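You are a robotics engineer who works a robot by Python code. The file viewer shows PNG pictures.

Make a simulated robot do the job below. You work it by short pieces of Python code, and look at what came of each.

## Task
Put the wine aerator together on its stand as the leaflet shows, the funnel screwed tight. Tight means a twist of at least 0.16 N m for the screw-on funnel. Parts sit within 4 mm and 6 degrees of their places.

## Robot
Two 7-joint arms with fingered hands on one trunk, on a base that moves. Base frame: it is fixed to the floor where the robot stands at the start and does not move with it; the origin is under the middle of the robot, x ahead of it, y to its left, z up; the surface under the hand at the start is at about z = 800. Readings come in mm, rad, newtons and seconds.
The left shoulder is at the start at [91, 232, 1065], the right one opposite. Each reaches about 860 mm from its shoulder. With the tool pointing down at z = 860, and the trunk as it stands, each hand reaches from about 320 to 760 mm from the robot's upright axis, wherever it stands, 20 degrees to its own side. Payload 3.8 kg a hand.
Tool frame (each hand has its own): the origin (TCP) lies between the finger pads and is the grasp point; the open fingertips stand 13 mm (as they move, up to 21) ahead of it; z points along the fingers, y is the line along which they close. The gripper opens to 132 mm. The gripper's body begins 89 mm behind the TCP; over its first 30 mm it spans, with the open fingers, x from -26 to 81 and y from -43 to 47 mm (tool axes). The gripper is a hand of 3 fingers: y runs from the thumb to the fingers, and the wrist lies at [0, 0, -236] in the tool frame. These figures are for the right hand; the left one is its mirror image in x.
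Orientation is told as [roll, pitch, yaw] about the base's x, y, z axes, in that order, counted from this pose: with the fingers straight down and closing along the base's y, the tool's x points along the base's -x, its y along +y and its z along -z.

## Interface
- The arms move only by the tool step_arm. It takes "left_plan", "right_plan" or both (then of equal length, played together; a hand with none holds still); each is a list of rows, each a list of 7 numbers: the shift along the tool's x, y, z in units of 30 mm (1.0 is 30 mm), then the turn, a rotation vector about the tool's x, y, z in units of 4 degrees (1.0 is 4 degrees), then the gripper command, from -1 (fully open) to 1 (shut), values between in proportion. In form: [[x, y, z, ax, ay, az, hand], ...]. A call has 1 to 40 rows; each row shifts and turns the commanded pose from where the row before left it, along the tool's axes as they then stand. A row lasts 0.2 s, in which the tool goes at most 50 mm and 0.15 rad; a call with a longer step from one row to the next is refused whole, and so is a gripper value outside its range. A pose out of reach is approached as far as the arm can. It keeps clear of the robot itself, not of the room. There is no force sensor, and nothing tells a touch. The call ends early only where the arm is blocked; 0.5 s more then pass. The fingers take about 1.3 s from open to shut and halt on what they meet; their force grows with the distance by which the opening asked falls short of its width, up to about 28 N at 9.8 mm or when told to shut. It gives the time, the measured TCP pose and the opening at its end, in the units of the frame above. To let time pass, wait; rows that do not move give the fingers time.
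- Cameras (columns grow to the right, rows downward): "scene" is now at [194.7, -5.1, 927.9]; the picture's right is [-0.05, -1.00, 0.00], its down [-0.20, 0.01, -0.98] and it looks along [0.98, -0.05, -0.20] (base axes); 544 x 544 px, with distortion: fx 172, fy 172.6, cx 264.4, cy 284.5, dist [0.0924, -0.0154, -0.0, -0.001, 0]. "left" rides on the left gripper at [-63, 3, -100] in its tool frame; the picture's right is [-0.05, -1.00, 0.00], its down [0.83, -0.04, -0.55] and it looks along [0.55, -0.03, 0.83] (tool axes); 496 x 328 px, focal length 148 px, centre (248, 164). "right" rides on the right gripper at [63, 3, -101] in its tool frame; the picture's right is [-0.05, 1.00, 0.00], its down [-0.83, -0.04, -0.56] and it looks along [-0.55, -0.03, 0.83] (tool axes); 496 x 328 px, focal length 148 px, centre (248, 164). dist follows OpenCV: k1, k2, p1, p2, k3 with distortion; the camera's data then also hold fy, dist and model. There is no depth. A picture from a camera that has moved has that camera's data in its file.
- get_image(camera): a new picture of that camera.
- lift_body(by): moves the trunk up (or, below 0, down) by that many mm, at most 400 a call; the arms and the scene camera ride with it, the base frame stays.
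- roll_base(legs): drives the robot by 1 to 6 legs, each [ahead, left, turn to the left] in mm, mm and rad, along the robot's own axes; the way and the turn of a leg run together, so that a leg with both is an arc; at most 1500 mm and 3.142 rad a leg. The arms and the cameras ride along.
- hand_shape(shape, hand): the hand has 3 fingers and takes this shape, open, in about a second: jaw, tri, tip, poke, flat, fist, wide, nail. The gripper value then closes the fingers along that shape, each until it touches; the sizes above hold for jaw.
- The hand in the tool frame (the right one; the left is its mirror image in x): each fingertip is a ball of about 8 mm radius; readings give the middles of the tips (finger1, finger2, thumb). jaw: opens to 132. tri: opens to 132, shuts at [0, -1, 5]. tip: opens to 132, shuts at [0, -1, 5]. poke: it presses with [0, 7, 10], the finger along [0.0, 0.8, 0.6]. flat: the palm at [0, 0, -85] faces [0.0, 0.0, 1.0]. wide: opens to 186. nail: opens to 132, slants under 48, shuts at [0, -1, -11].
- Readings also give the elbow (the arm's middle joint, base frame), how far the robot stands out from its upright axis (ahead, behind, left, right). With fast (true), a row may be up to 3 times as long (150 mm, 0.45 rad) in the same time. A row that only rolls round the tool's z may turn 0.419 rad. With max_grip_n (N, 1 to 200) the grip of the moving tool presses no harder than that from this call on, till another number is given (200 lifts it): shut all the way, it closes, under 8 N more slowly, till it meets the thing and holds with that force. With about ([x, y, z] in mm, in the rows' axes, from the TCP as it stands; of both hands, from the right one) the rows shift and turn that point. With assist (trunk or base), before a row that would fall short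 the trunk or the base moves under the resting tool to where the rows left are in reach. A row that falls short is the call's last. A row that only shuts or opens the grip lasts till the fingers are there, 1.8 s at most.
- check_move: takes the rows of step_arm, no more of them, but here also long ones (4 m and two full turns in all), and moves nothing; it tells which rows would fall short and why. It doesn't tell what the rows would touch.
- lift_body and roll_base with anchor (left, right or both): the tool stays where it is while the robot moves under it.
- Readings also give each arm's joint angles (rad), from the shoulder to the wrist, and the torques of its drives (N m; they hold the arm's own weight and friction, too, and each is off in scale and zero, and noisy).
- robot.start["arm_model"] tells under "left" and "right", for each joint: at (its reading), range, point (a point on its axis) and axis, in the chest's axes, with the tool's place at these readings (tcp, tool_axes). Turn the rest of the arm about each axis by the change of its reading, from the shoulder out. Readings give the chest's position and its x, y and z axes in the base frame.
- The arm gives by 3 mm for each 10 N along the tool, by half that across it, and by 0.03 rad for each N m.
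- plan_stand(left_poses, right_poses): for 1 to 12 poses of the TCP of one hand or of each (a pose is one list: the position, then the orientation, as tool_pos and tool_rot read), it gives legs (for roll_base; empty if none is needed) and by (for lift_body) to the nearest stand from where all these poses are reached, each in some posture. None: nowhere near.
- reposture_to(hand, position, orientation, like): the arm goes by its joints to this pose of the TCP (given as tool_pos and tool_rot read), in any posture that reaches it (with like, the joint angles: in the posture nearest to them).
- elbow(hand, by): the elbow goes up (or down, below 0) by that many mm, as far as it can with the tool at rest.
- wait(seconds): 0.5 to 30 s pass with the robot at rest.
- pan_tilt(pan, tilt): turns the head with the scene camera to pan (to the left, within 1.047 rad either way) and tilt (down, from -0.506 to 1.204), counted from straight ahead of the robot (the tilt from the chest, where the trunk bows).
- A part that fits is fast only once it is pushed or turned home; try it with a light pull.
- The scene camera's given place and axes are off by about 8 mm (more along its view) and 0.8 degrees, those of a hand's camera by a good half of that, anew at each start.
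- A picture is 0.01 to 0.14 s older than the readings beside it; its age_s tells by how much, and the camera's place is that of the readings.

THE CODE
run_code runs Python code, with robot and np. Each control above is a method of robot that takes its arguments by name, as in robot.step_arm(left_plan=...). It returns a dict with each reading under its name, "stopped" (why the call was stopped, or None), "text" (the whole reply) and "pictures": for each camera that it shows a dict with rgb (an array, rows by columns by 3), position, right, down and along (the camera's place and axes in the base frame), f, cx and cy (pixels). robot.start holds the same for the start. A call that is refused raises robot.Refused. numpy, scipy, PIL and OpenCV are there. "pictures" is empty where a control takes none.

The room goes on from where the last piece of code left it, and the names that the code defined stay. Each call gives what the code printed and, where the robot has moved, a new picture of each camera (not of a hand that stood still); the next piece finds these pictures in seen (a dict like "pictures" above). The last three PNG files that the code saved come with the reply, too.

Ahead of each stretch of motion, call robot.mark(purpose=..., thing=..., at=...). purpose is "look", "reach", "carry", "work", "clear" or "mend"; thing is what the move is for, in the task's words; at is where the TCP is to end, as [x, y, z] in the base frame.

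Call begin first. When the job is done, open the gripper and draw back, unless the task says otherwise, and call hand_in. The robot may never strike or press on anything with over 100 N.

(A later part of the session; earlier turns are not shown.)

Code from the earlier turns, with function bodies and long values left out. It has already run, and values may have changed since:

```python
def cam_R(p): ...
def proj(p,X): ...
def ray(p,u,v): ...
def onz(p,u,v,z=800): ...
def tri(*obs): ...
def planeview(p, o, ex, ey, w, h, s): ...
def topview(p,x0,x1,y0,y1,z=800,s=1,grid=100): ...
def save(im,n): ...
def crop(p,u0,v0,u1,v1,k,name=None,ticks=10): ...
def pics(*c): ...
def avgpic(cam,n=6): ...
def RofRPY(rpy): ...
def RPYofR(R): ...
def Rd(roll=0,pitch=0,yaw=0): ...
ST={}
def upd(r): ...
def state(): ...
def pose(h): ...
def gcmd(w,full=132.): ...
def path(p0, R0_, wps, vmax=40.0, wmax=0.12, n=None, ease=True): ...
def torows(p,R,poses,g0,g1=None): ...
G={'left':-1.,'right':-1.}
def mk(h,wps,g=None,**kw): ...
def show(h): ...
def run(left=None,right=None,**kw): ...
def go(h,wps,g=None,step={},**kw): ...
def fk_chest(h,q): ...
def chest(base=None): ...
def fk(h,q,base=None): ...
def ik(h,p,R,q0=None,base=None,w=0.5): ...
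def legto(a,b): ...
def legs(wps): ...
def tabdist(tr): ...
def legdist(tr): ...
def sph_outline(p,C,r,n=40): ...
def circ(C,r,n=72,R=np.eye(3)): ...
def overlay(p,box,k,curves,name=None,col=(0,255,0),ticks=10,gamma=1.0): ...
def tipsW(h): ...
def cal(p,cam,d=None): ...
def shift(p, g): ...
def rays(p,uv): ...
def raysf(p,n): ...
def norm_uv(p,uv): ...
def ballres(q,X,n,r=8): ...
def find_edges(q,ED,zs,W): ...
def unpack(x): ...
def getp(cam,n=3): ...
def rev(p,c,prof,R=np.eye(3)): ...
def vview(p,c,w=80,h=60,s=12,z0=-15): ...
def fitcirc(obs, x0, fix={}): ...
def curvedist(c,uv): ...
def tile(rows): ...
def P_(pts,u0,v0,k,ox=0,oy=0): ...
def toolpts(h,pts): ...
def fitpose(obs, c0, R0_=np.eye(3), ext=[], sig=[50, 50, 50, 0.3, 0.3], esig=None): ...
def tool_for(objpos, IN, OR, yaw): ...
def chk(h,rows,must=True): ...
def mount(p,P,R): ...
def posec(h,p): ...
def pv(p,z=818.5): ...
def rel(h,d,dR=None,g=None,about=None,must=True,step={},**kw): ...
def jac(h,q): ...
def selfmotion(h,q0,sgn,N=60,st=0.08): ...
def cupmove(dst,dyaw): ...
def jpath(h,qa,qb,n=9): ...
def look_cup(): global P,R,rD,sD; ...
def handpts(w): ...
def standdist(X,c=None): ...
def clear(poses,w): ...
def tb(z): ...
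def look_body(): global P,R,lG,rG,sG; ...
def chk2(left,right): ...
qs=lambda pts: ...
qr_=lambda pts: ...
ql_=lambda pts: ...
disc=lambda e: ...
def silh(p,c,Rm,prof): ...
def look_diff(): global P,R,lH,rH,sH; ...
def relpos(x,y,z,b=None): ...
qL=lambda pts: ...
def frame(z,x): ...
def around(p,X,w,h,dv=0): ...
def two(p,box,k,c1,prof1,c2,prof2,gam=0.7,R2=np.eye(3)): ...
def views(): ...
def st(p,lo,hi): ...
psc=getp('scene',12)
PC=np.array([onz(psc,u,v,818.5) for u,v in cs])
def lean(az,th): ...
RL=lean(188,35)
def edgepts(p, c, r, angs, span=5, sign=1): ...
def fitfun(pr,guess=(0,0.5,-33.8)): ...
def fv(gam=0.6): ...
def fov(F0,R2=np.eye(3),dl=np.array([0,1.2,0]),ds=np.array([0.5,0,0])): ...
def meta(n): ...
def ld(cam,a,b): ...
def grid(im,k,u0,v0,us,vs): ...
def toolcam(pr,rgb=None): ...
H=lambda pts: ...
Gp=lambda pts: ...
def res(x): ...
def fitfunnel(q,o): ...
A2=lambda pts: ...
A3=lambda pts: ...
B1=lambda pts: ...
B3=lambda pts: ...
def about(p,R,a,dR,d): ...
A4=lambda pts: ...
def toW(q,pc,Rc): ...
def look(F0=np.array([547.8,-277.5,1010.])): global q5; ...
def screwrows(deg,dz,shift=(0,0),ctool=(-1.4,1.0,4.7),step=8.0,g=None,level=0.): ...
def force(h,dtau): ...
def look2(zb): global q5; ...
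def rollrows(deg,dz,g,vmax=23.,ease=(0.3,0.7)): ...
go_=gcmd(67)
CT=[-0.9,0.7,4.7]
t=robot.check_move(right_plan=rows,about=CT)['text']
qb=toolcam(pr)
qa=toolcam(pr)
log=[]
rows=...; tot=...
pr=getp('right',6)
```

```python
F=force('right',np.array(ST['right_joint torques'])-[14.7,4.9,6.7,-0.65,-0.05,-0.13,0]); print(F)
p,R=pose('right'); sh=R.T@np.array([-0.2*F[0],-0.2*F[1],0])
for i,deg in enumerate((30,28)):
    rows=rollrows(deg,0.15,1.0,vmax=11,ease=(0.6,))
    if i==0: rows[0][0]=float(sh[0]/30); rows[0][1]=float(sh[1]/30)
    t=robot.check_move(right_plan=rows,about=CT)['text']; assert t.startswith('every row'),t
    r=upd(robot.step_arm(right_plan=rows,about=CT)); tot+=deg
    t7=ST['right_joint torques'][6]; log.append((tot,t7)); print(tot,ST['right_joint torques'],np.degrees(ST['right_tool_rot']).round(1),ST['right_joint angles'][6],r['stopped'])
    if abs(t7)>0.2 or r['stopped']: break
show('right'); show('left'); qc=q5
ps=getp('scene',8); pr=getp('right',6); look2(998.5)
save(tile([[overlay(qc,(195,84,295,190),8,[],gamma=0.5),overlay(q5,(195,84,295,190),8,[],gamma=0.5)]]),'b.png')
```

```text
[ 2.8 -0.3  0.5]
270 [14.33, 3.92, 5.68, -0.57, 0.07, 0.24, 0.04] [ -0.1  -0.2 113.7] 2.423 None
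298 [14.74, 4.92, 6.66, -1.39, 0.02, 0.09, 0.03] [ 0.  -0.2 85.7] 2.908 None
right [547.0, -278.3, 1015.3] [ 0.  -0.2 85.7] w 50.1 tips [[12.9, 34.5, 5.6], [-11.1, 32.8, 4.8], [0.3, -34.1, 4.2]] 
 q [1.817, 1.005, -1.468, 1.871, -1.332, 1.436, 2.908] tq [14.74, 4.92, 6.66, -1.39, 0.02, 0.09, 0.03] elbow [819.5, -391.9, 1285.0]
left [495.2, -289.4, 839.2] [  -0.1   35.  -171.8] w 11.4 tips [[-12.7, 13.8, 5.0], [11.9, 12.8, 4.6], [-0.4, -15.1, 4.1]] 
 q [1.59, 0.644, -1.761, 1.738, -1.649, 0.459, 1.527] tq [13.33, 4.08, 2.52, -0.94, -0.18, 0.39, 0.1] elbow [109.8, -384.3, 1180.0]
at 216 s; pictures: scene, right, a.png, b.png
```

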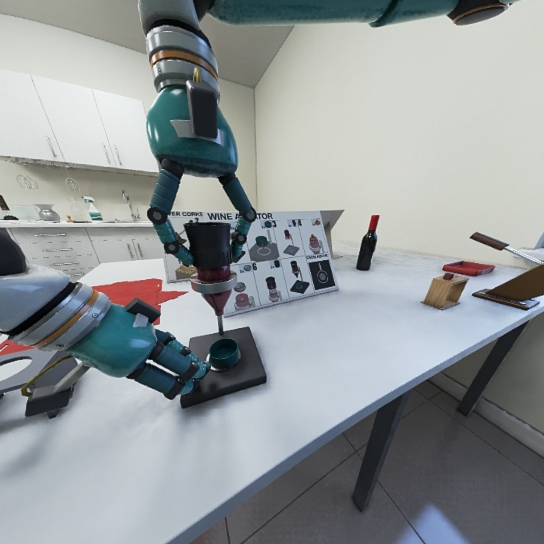

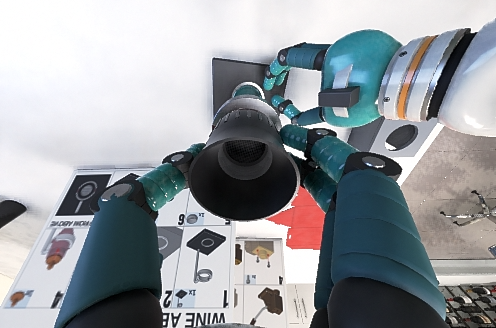

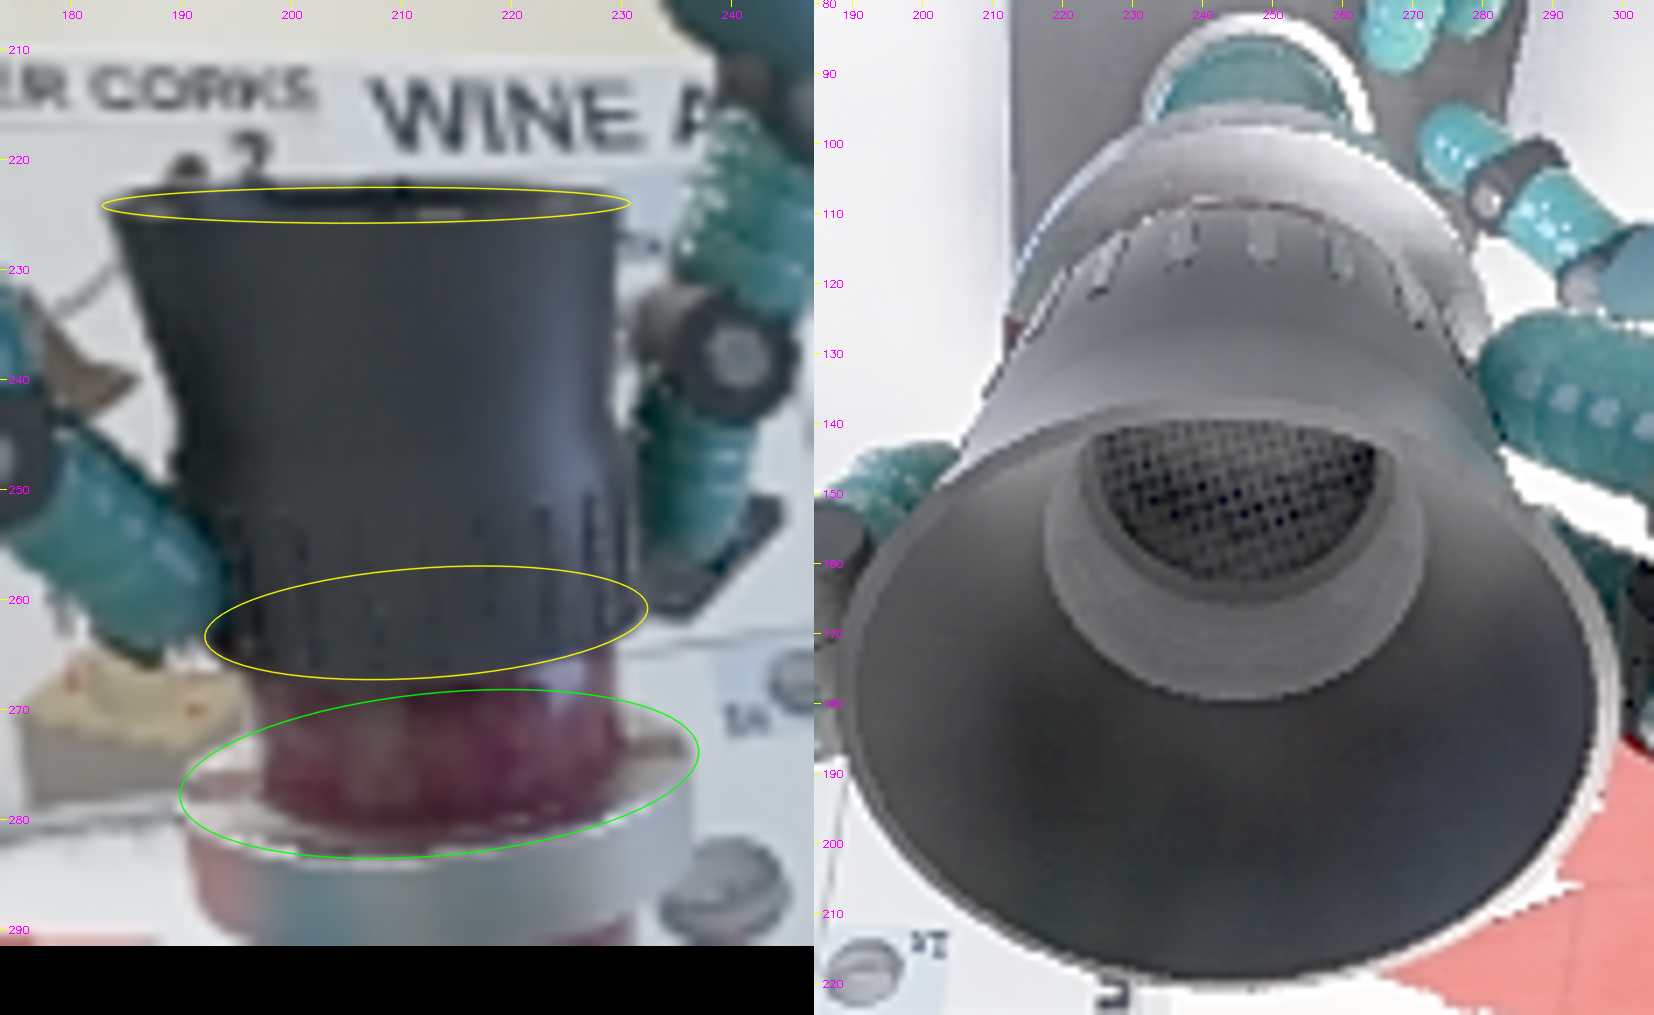

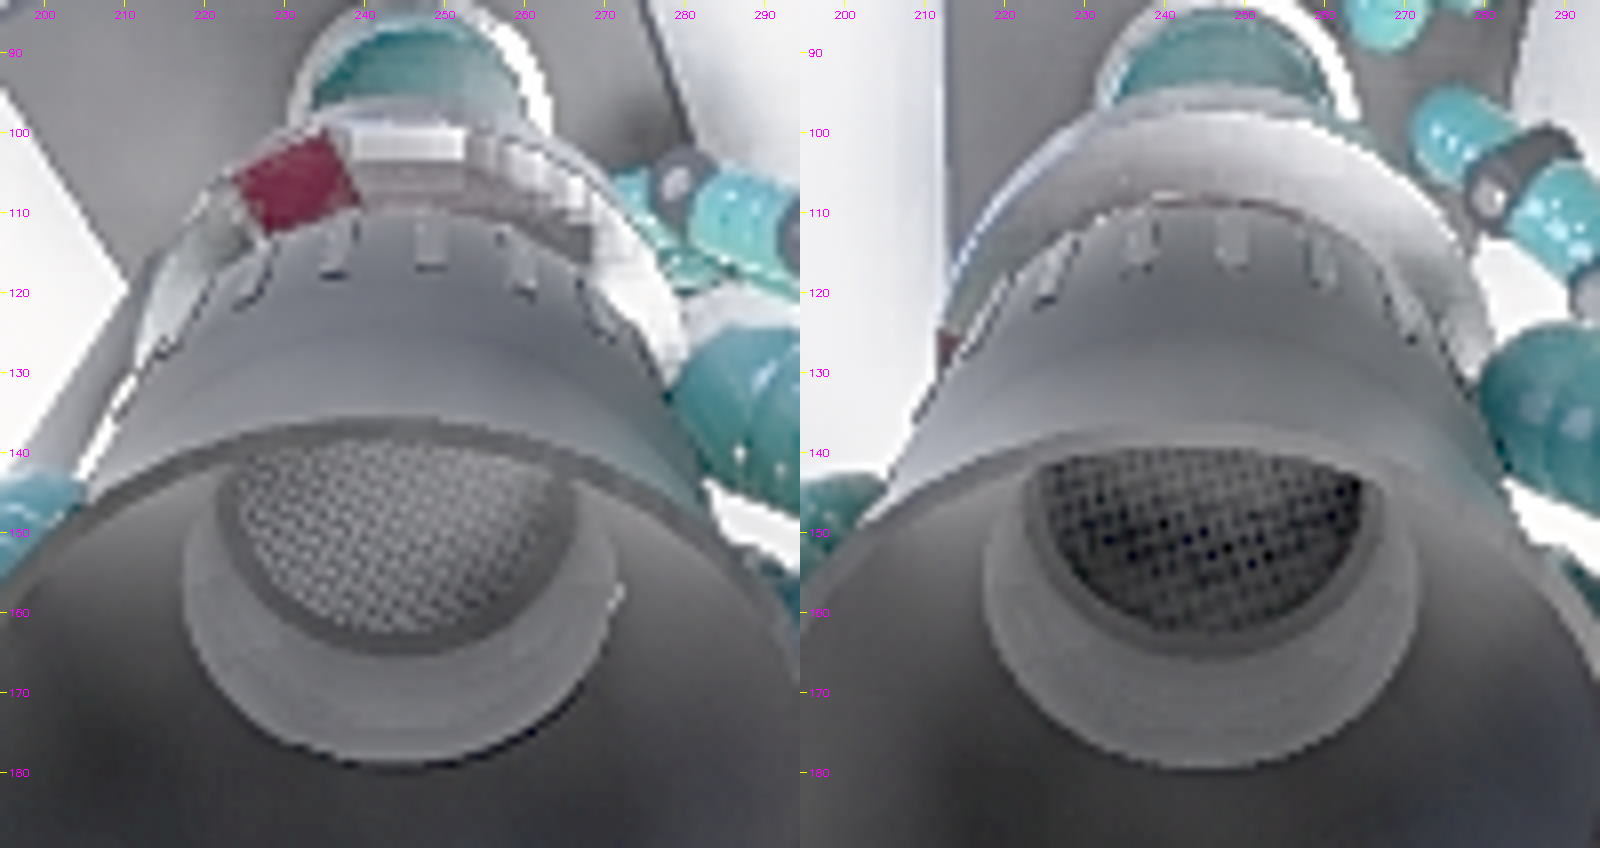

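```python
robot.mark(purpose='work',thing='funnel',at=[547.,-278.,1015.])
rows=[[0,0,0,0,0,0,go_]]+rollrows(-240,0,go_,ease=(0.3,0.7))+[[0,0,0,0,0,0,1.0]]
t=robot.check_move(right_plan=rows,about=CT)['text']; print(len(rows),t.split('\n')[0]); assert t.startswith('every row')
r=run(right=rows,about=CT,max_grip_n=6)
assert 46<ST['right_gripper_width']<56 and r['stopped'] is None
pr=getp('right',4); qa=toolcam(pr)
for deg in (40,40,40,40,40,35):
    rows=rollrows(deg,2.5*deg/360,1.0,vmax=12,ease=(0.6,))
    r=upd(robot.step_arm(right_plan=rows,about=CT)); tot+=deg
    t7=ST['right_joint torques'][6]; log.append((tot,t7)); print(tot,ST['right_joint torques'],np.degrees(ST['right_tool_rot']).round(1),ST['right_joint angles'][6],r['stopped'])
    if abs(t7)>0.11 or r['stopped']: break
show('right'); show('left')
ps=getp('scene',8); pr=getp('right',6); look2(997.5)
save(tile([[overlay(qa,(195,84,295,190),8,[],gamma=0.5),overlay(q5,(195,84,295,190),8,[],gamma=0.5)]]),'b.png')
```

```text
15 every row is in reach
right [544.9, -276.1, 1016.0] [  0.2   0.1 -34.4] w 50.5 tips [[12.0, 32.9, 5.1], [-11.1, 32.8, 4.8], [0.3, -34.1, 4.2]] 
 q [1.648, 0.97, -1.234, 1.866, -1.429, 1.592, -1.25] tq [15.24, 4.27, 7.13, -1.06, -0.12, 0.01, -0.03] elbow [823.9, -389.6, 1240.5]
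stopped None [] t 221.0
338 [15.07, 5.34, 7.35, -1.07, 0.15, -0.1, -0.01] [  0.1  -0.1 -74.4] -0.557 None
378 [15.92, 4.42, 6.93, -1.15, -0.2, 0.13, 0.05] [   0.4   -0.3 -114.2] 0.126 None
418 [13.85, 5.54, 6.82, -1.52, -0.68, -0.05, 0.11] [   0.2    0.1 -154.2] 0.822 None
458 [15.83, 4.03, 7.53, -1.35, -0.19, -0.67, 0.26] [  0.2   0.2 166.4] 1.506 None
right [547.6, -278.5, 1013.7] [  0.2   0.2 166.4] w 50.0 tips [[12.0, 31.7, 5.0], [-12.4, 34.3, 5.5], [-0.4, -33.9, 4.1]] 
 q [1.74, 0.991, -1.372, 1.859, -1.368, 1.503, 1.506] tq [15.83, 4.03, 7.53, -1.35, -0.19, -0.67, 0.26] elbow [823.3, -391.6, 1267.6]
left [495.3, -289.6, 839.1] [  -0.1   35.  -171.8] w 11.7 tips [[-12.7, 13.8, 5.0], [11.9, 12.8, 4.6], [-0.4, -15.1, 4.1]] 
 q [1.588, 0.644, -1.761, 1.738, -1.648, 0.459, 1.525] tq [13.41, 4.1, 2.71, -1.02, -0.16, 0.34, 0.16] elbow [109.6, -384.7, 1177.9]
at 227 s; pictures: scene, right, a.png, b.png
```

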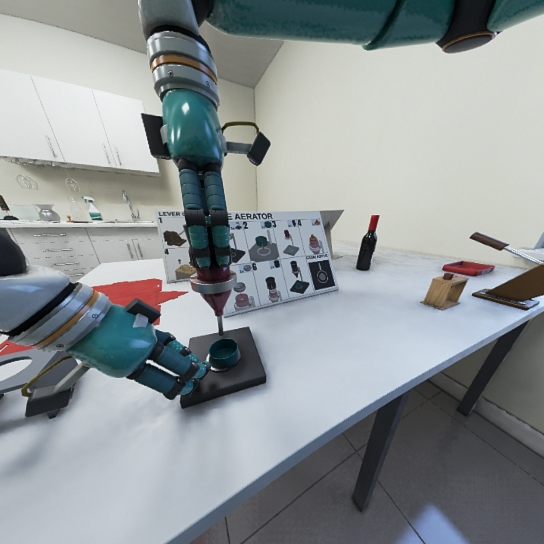

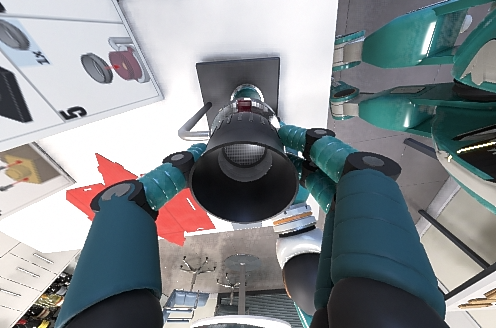

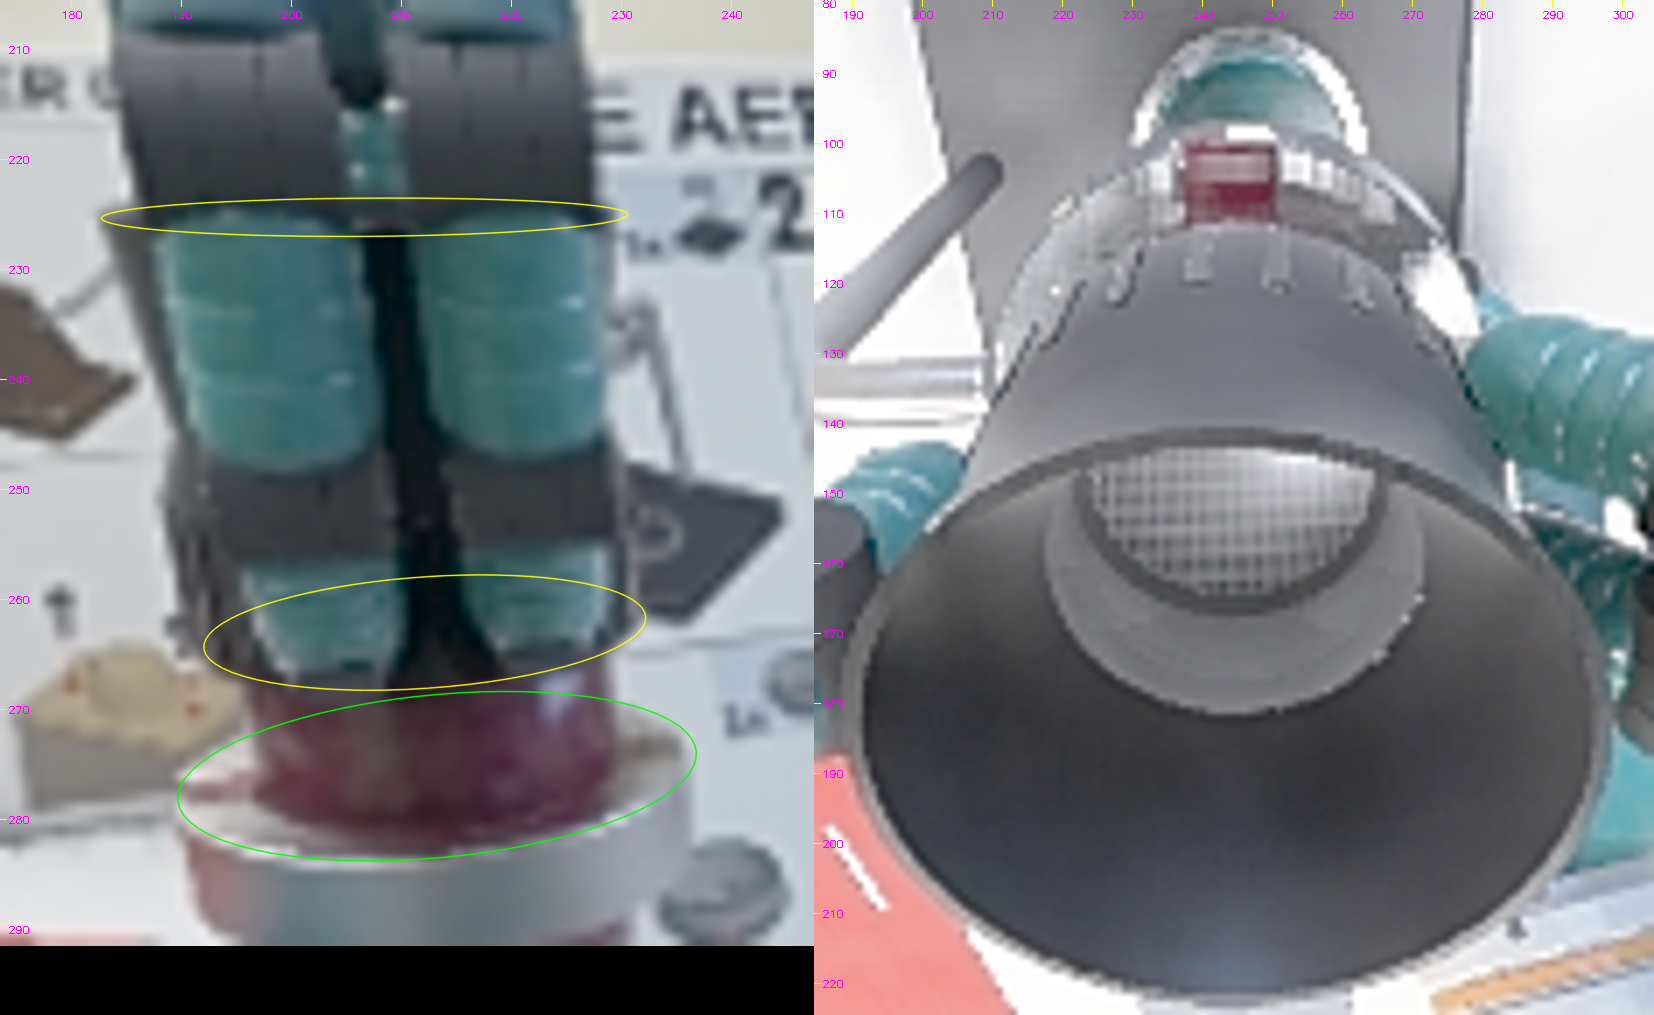

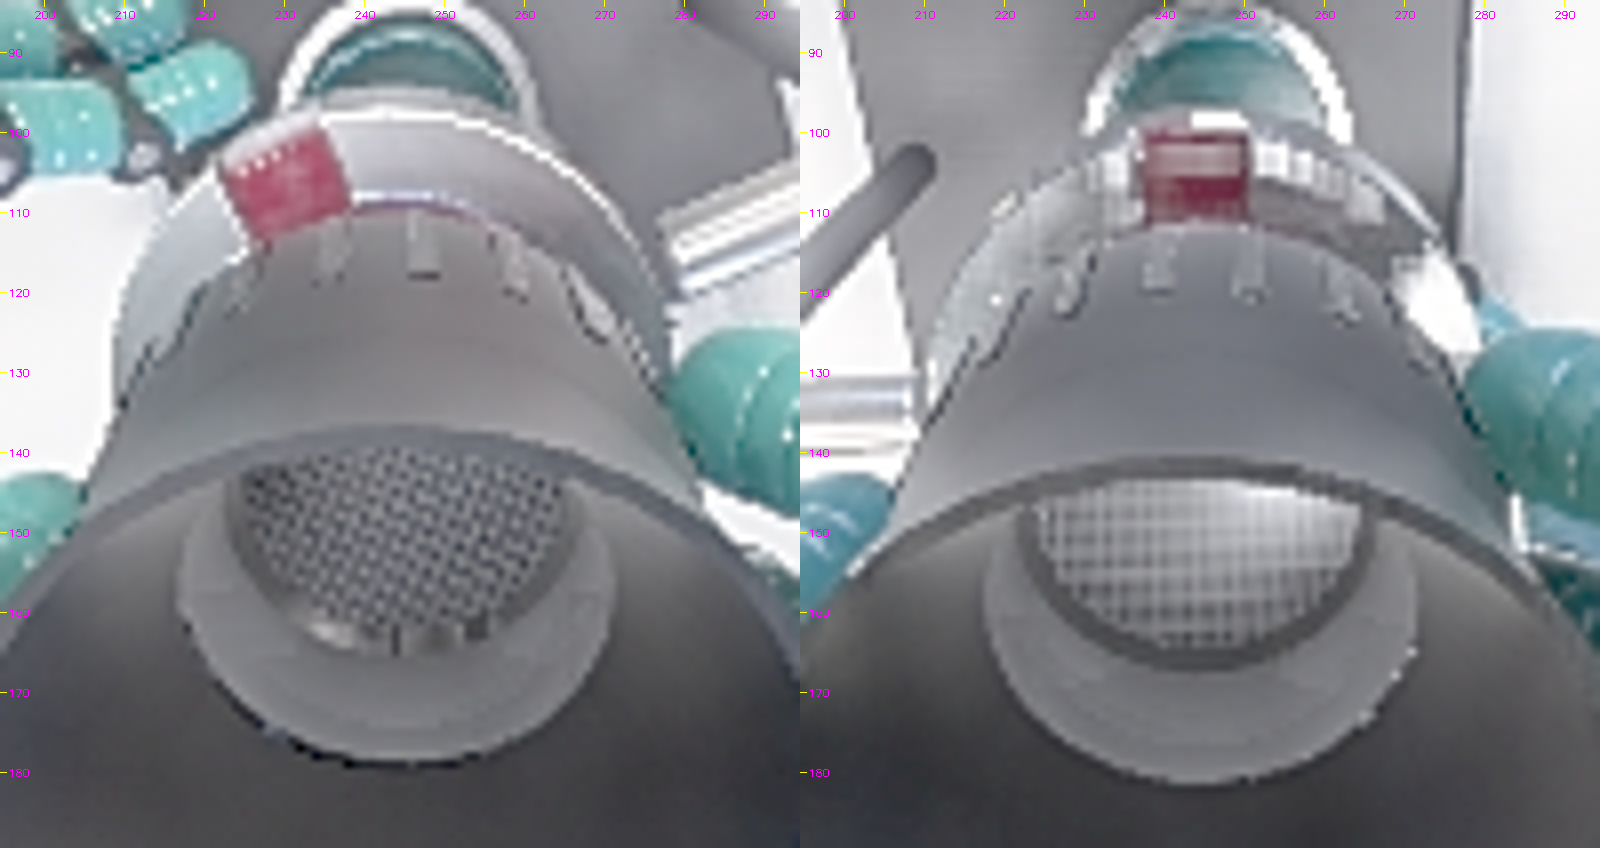

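```python
T=[ST['right_joint torques']]
for i in range(3):
    r=upd(robot.wait(seconds=0.5)); T.append(ST['right_joint torques'])
T=np.array(T); print(T[:,6],T.mean(0))
ps=getp('scene',6)
save(tile([[overlay(psc,(170,315,280,415),8,[],gamma=0.7),overlay(ps,(170,315,280,415),8,[proj(ps,np.vstack([PC,PC[:1]]))],gamma=0.7)]]),'a.png')
```

```text
[0.26 0.22 0.18 0.23] [15.63  4.06  7.39 -1.31 -0.08 -0.69  0.22]
at 228 s; pictures: scene, a.png
```

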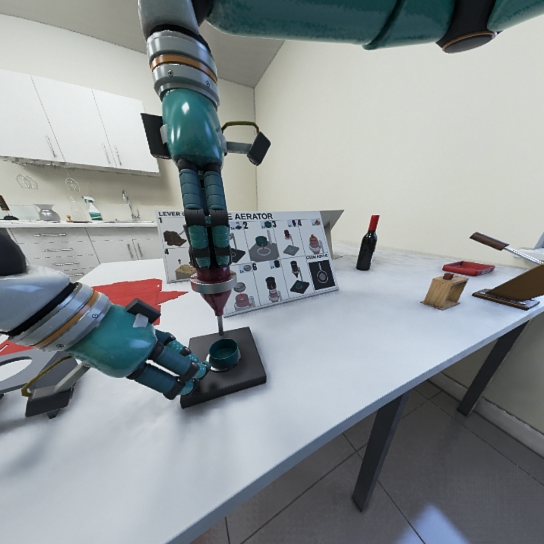

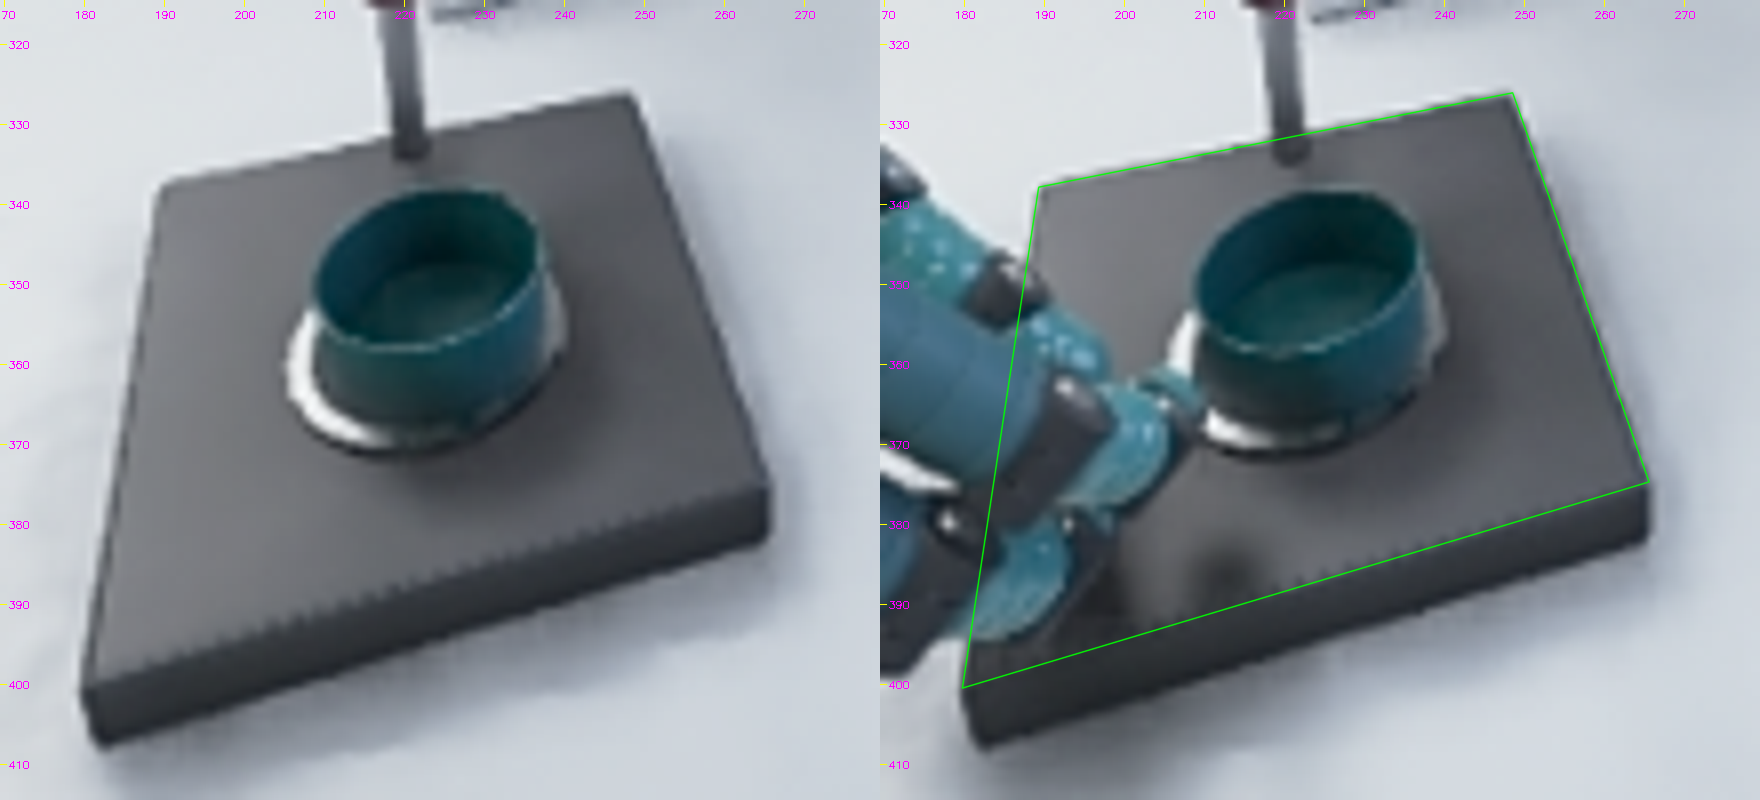

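```python
F=force('right',T.mean(0)-[14.7,4.9,6.7,-0.65,-0.05,-0.13,0]); print(F)
p,R=pose('right'); sh=R.T@np.array([-0.2*F[0],-0.2*F[1],0])
qa=q5
rows=[[float(sh[0]/30),float(sh[1]/30),0,0,0,0,1.0],[0,0,0,0,0,0.75,1.0],[0,0,0,0,0,1.25,1.0],[0,0,0,0,0,1.0,1.0],[0,0,0,0,0,0.75,1.0]]
t=robot.check_move(right_plan=rows,about=CT)['text']; assert t.startswith('every row'),t
robot.mark(purpose='work',thing='funnel',at=[547.5,-278.5,1014.])
r=run(right=rows,about=CT,max_grip_n=9)
T=[ST['right_joint torques']]
for i in range(2):
    r=upd(robot.wait(seconds=0.5)); T.append(ST['right_joint torques'])
T=np.array(T); print(T[:,6],T.mean(0))
ps=getp('scene',8); pr=getp('right',6); look2(997.5)
save(tile([[overlay(qa,(195,84,295,190),8,[],gamma=0.5),overlay(q5,(195,84,295,190),8,[],gamma=0.5)]]),'b.png')
```

```text
[-2.2  0.9  1.1]
right [548.6, -279.2, 1015.2] [  0.1   0.4 151.5] w 49.4 tips [[12.0, 31.7, 5.0], [-11.6, 33.1, 5.9], [-0.4, -33.9, 4.1]] 
 q [1.749, 0.997, -1.382, 1.862, -1.365, 1.497, 1.761] tq [15.81, 3.71, 7.64, -2.48, -0.46, -1.12, 0.41] elbow [820.3, -393.2, 1268.9]
stopped None [] t 229.4
[0.41 0.38 0.36] [15.63  3.85  7.61 -2.17 -0.48 -1.13  0.38]
at 230 s; pictures: scene, right, a.png, b.png
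```

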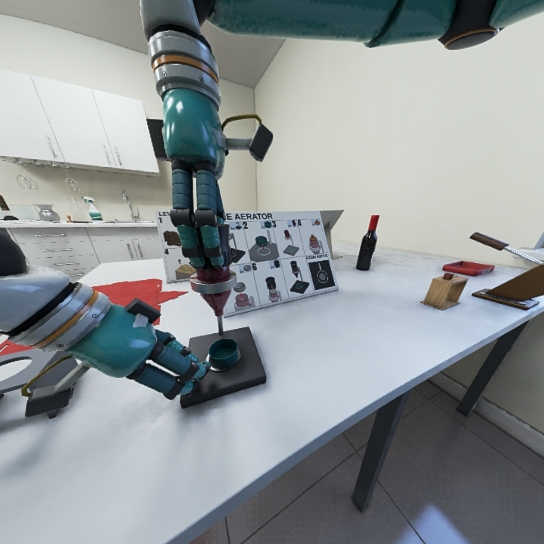

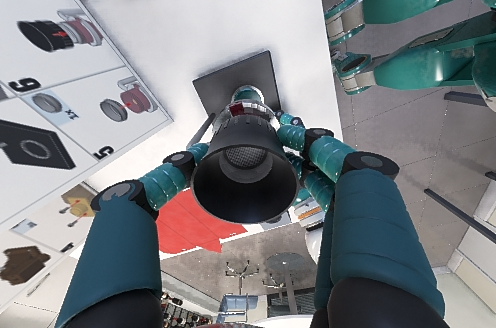

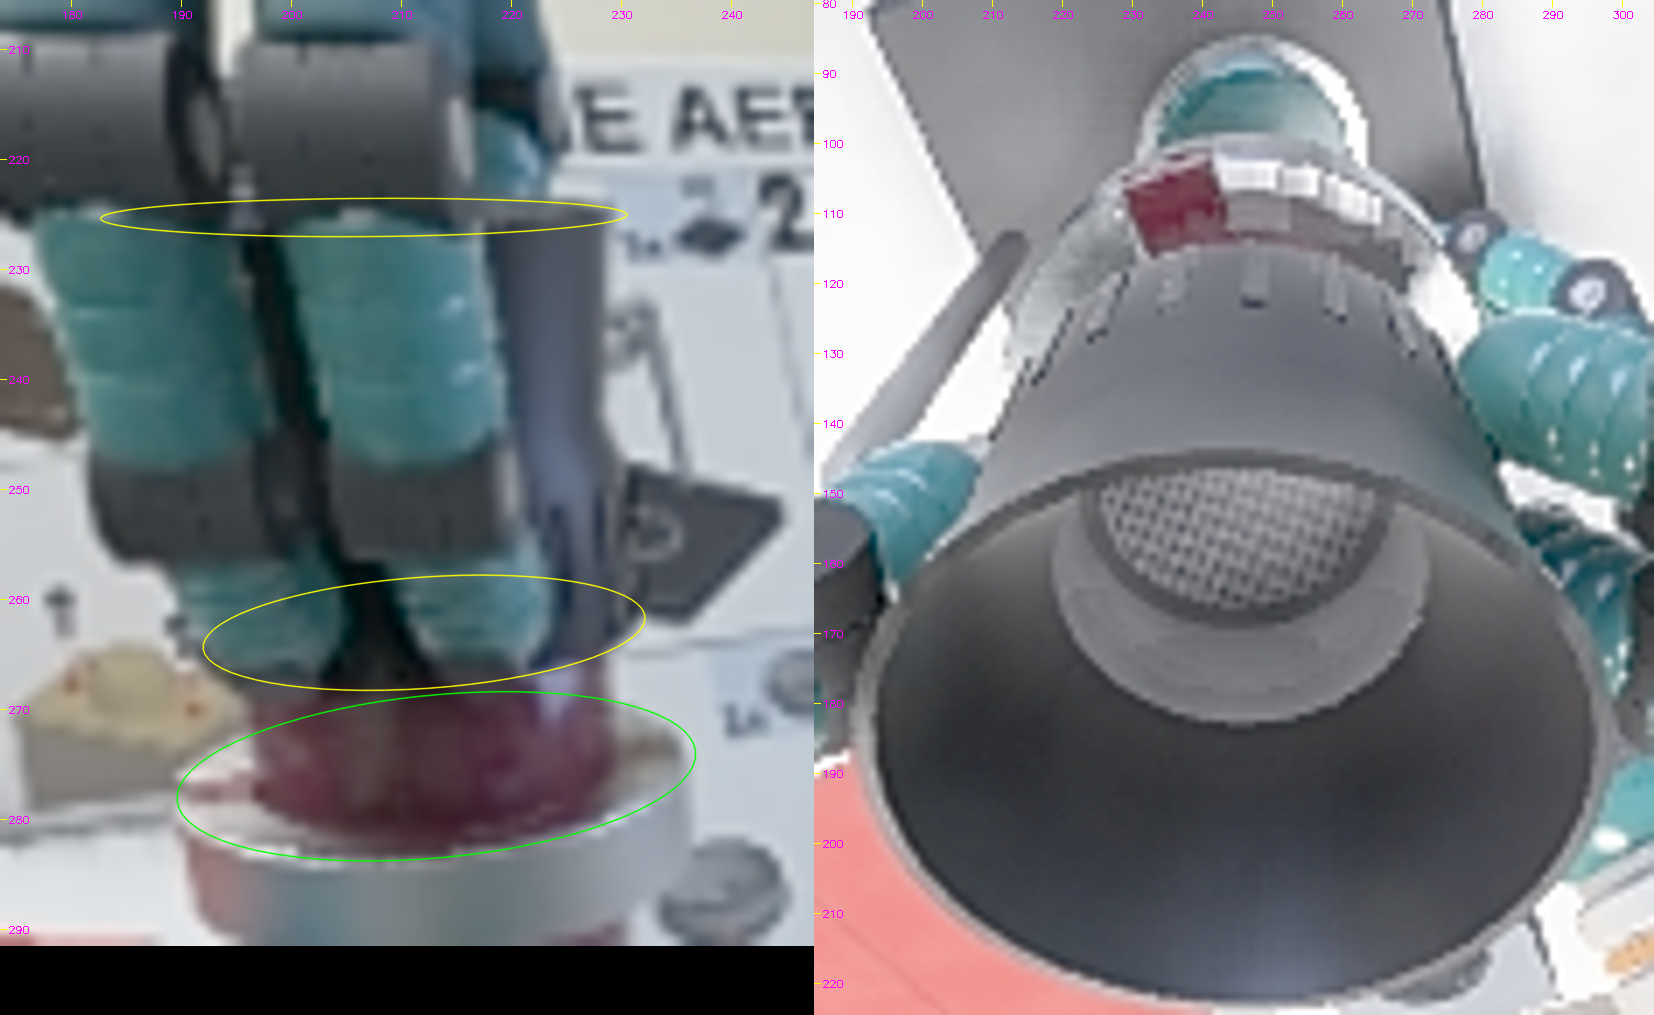

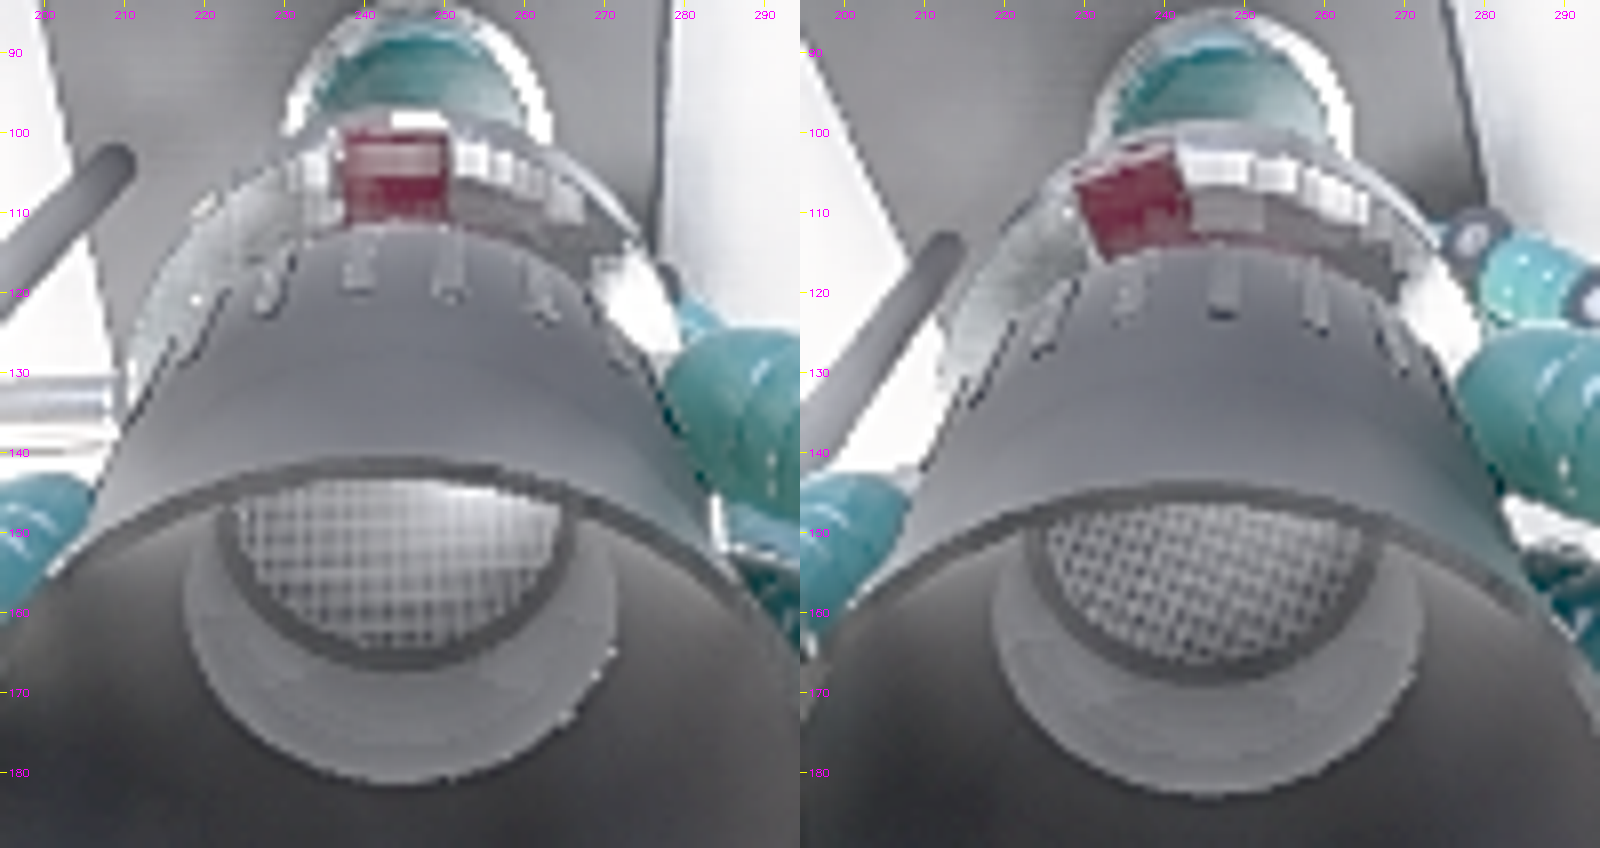

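```python
robot.mark(purpose='clear',thing='funnel',at=[700.,-335.,1105.])
g84=gcmd(84)
r=run(right=[[0,0,0,0,0,0,g84]])
assert ST['right_gripper_width']>75
p,R=pose('right'); Rv=Rd(0,0,152)
posesR=path(p,R,[(p+[-1,0,70],Rv),(p+[25,-8,95],Rv),([700,-335,1105],Rd(0,0,160))],vmax=32)
print(np.array([q for q,Q in posesR]).round())
rowsR=torows(p,R,posesR,g84)
p,R=pose('left')
posesL=path(p,R,[(p+[-8,-1,22],RL),([410,-302,950],RL)],vmax=24)
rowsL=torows(p,R,posesL,G['left'])
for k,(q,Q) in enumerate(posesL):
    if q[2]>875: rowsL[k][6]=gcmd(70)
chk2(rowsL,rowsR)
r=run(left=rowsL,right=rowsR)
ps=getp('scene',10); pr=getp('right',6); pl=getp('left',8)
AX=np.array([547.8,-277.5,0.])
prof=[(27.7,997.5),(29.8,1048.5),(33.5,978),(33.5,964),(4.5,928)]
a=overlay(ps,(165,205,285,415),5,[],gamma=0.7)
b=overlay(pl,around(pl,AX+[0,0,940],50,85),6,[],gamma=0.7)
c=overlay(pr,around(pr,AX+[0,0,980],50,85),6,[],gamma=0.6)
save(tile([[a,b,c]]),'a.png')
a=overlay(ps,(174,212,250,322),9,rev(ps,AX,prof),gamma=0.6)
b=overlay(pl,around(pl,AX+[0,0,990],32,56),9,rev(pl,AX+[0,1.8,0],prof),gamma=0.7)
save(tile([[a,b]]),'b.png')
```

```text
right [547.2, -277.4, 1014.3] [ -0.2   0.2 151.1] w 83.8 tips [[12.4, 49.8, 4.7], [-11.2, 49.5, 5.7], [0.1, -51.1, 3.9]] 
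 q [1.749, 0.995, -1.384, 1.864, -1.367, 1.494, 1.773] tq [14.98, 4.59, 6.85, -0.89, 0.02, -0.07, -0.03] elbow [820.3, -393.2, 1268.9]
stopped None [] t 232.1
[[ 547. -277. 1028.]
 [ 546. -277. 1054.]
 [ 546. -277. 1081.]
 [ 562. -282. 1106.]
 [ 587. -291. 1109.]
 [ 613. -300. 1109.]
 [ 640. -310. 1108.]
 [ 670. -322. 1107.]
 [ 690. -331. 1106.]
 [ 700. -335. 1105.]]
every row is in reach
left [410.6, -302.7, 945.2] [  -0.2   34.9 -172.2] w 69.8 tips [[-11.2, 43.6, 6.2], [11.9, 42.8, 4.8], [-0.1, -44.1, 4.5]] 
 q [1.702, 1.016, -1.667, 2.016, -1.389, 0.597, 1.321] tq [14.48, 4.36, 5.06, -1.72, 0.0, -0.26, 0.17] elbow [17.9, -428.5, 1249.6]
right [701.7, -334.0, 1104.8] [  0.1  -0.2 159.8] w 83.8 tips [[12.4, 49.8, 4.7], [-11.2, 49.5, 5.7], [0.1, -51.1, 3.9]] 
 q [1.763, 1.529, -1.23, 2.075, -1.171, 1.662, 1.36] tq [10.39, 2.37, 6.12, -2.24, 0.02, 0.04, -0.02] elbow [936.3, -514.9, 1302.1]
stopped None [] t 234.5
at 234 s; pictures: scene, right, left, a.png, b.png
```

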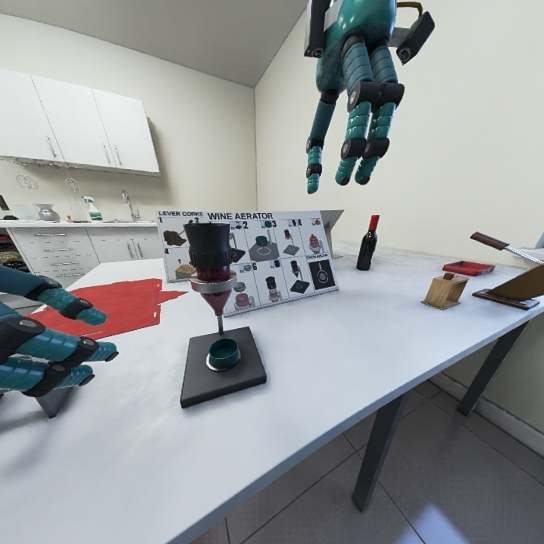

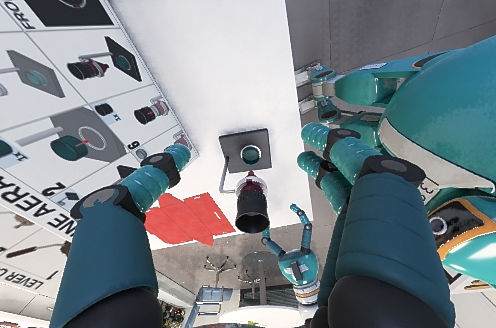

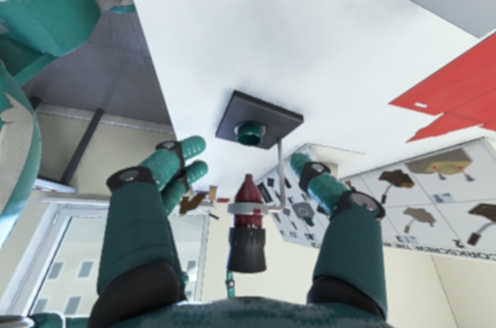

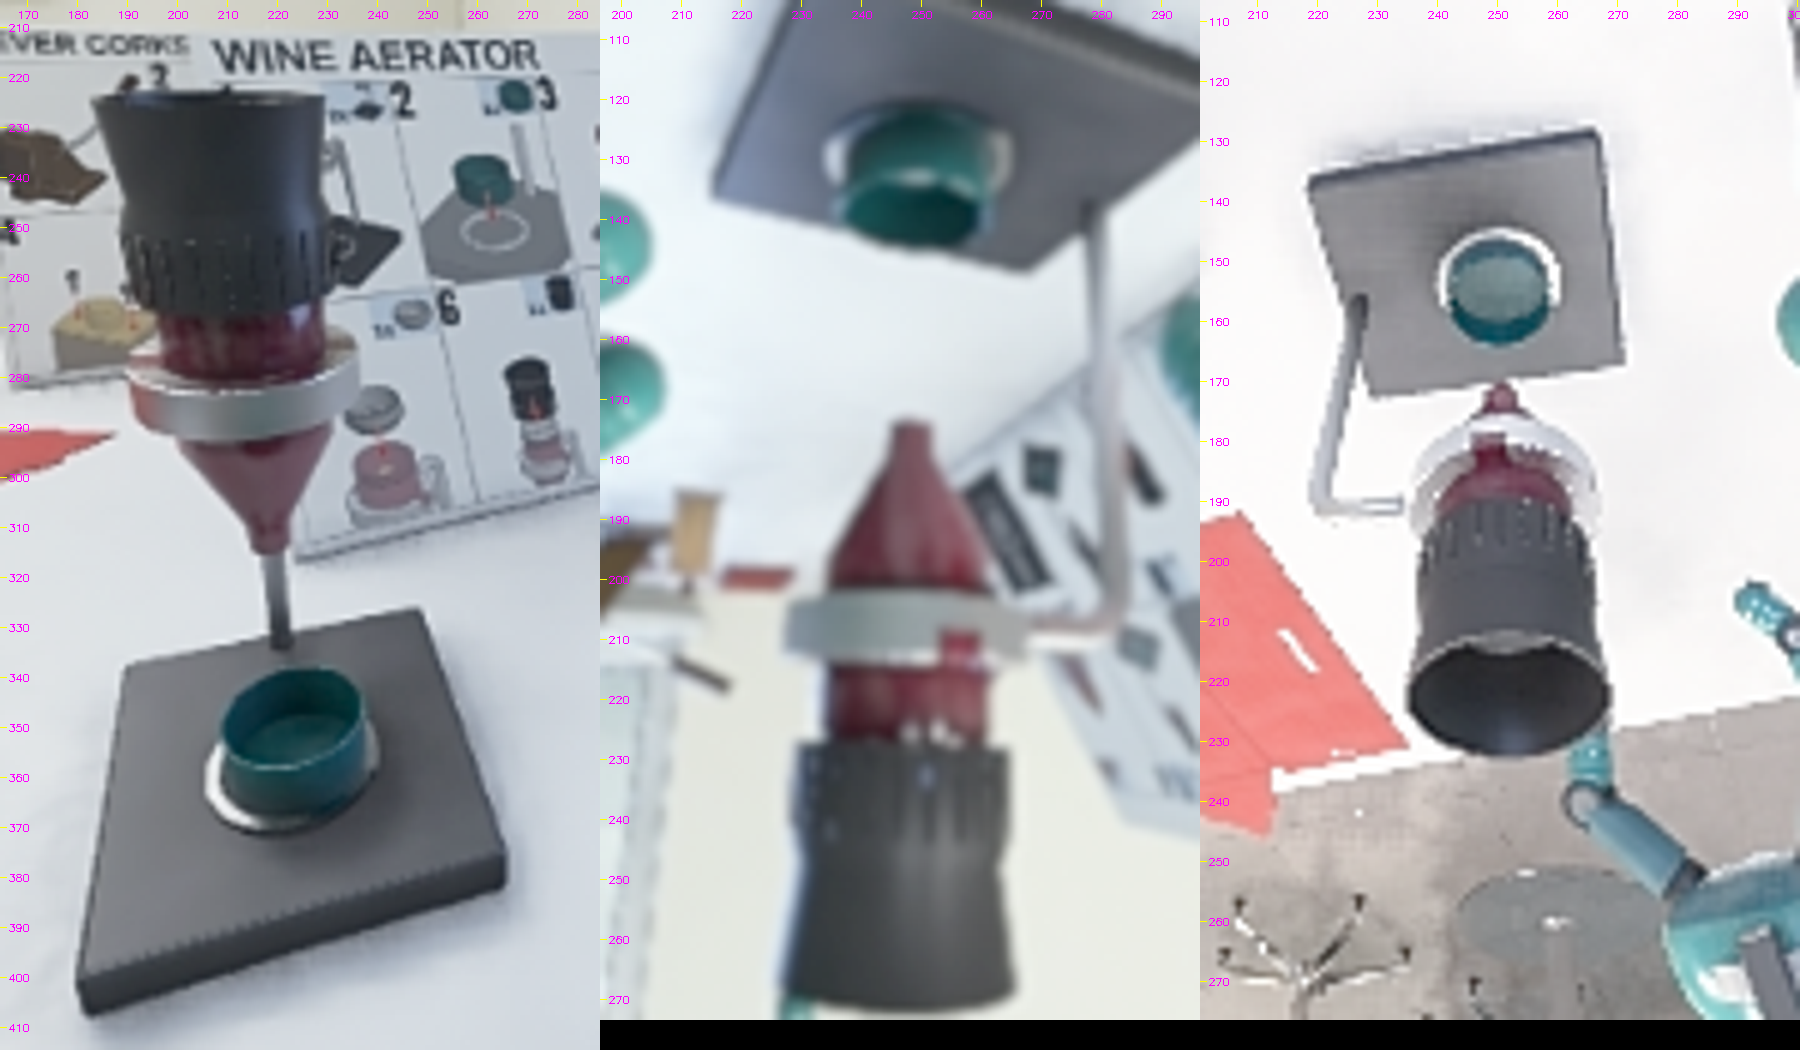

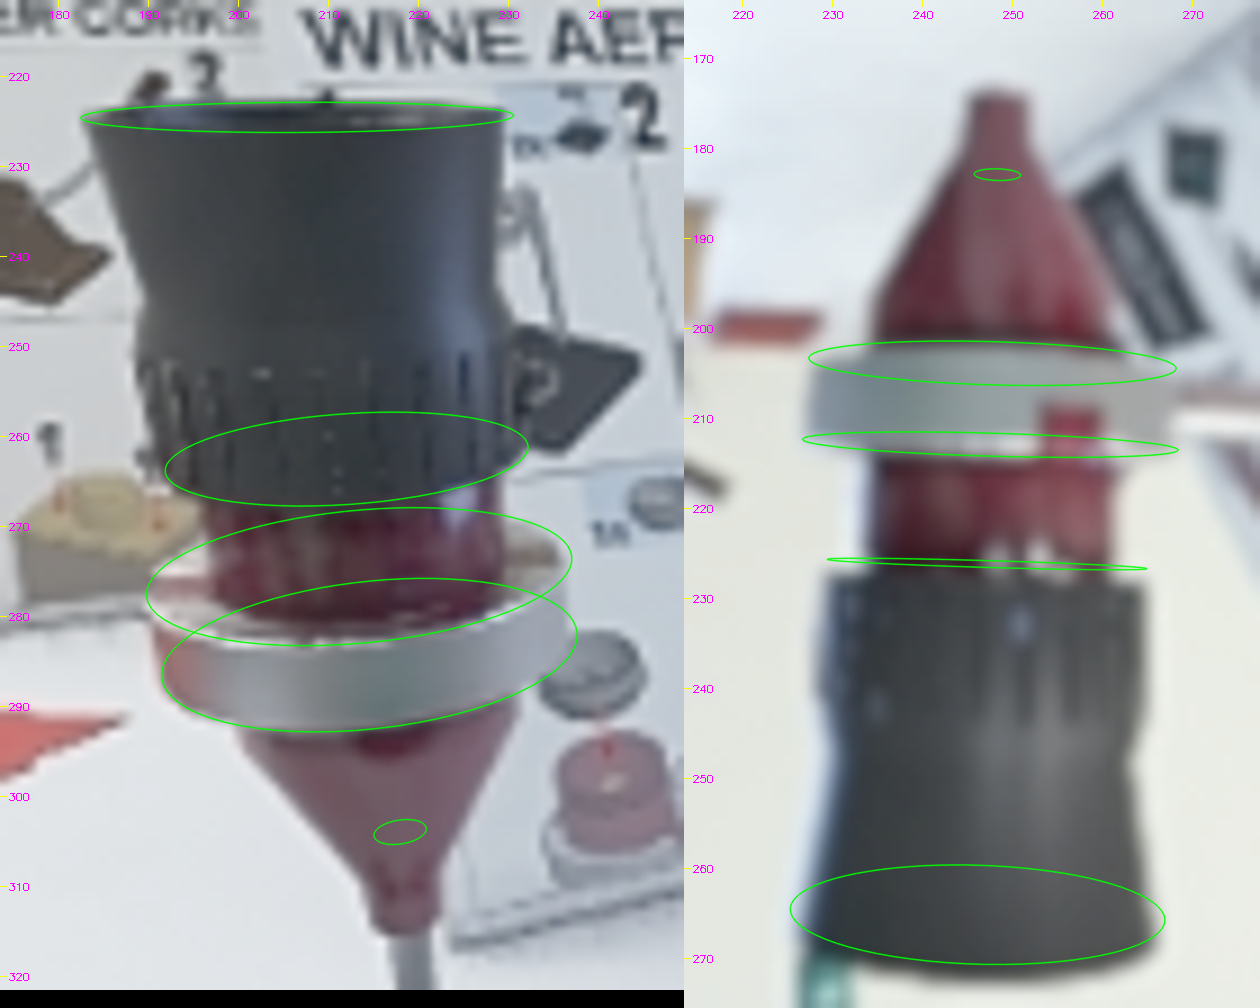

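Request:
hand_in()

```text
Handed in.
```

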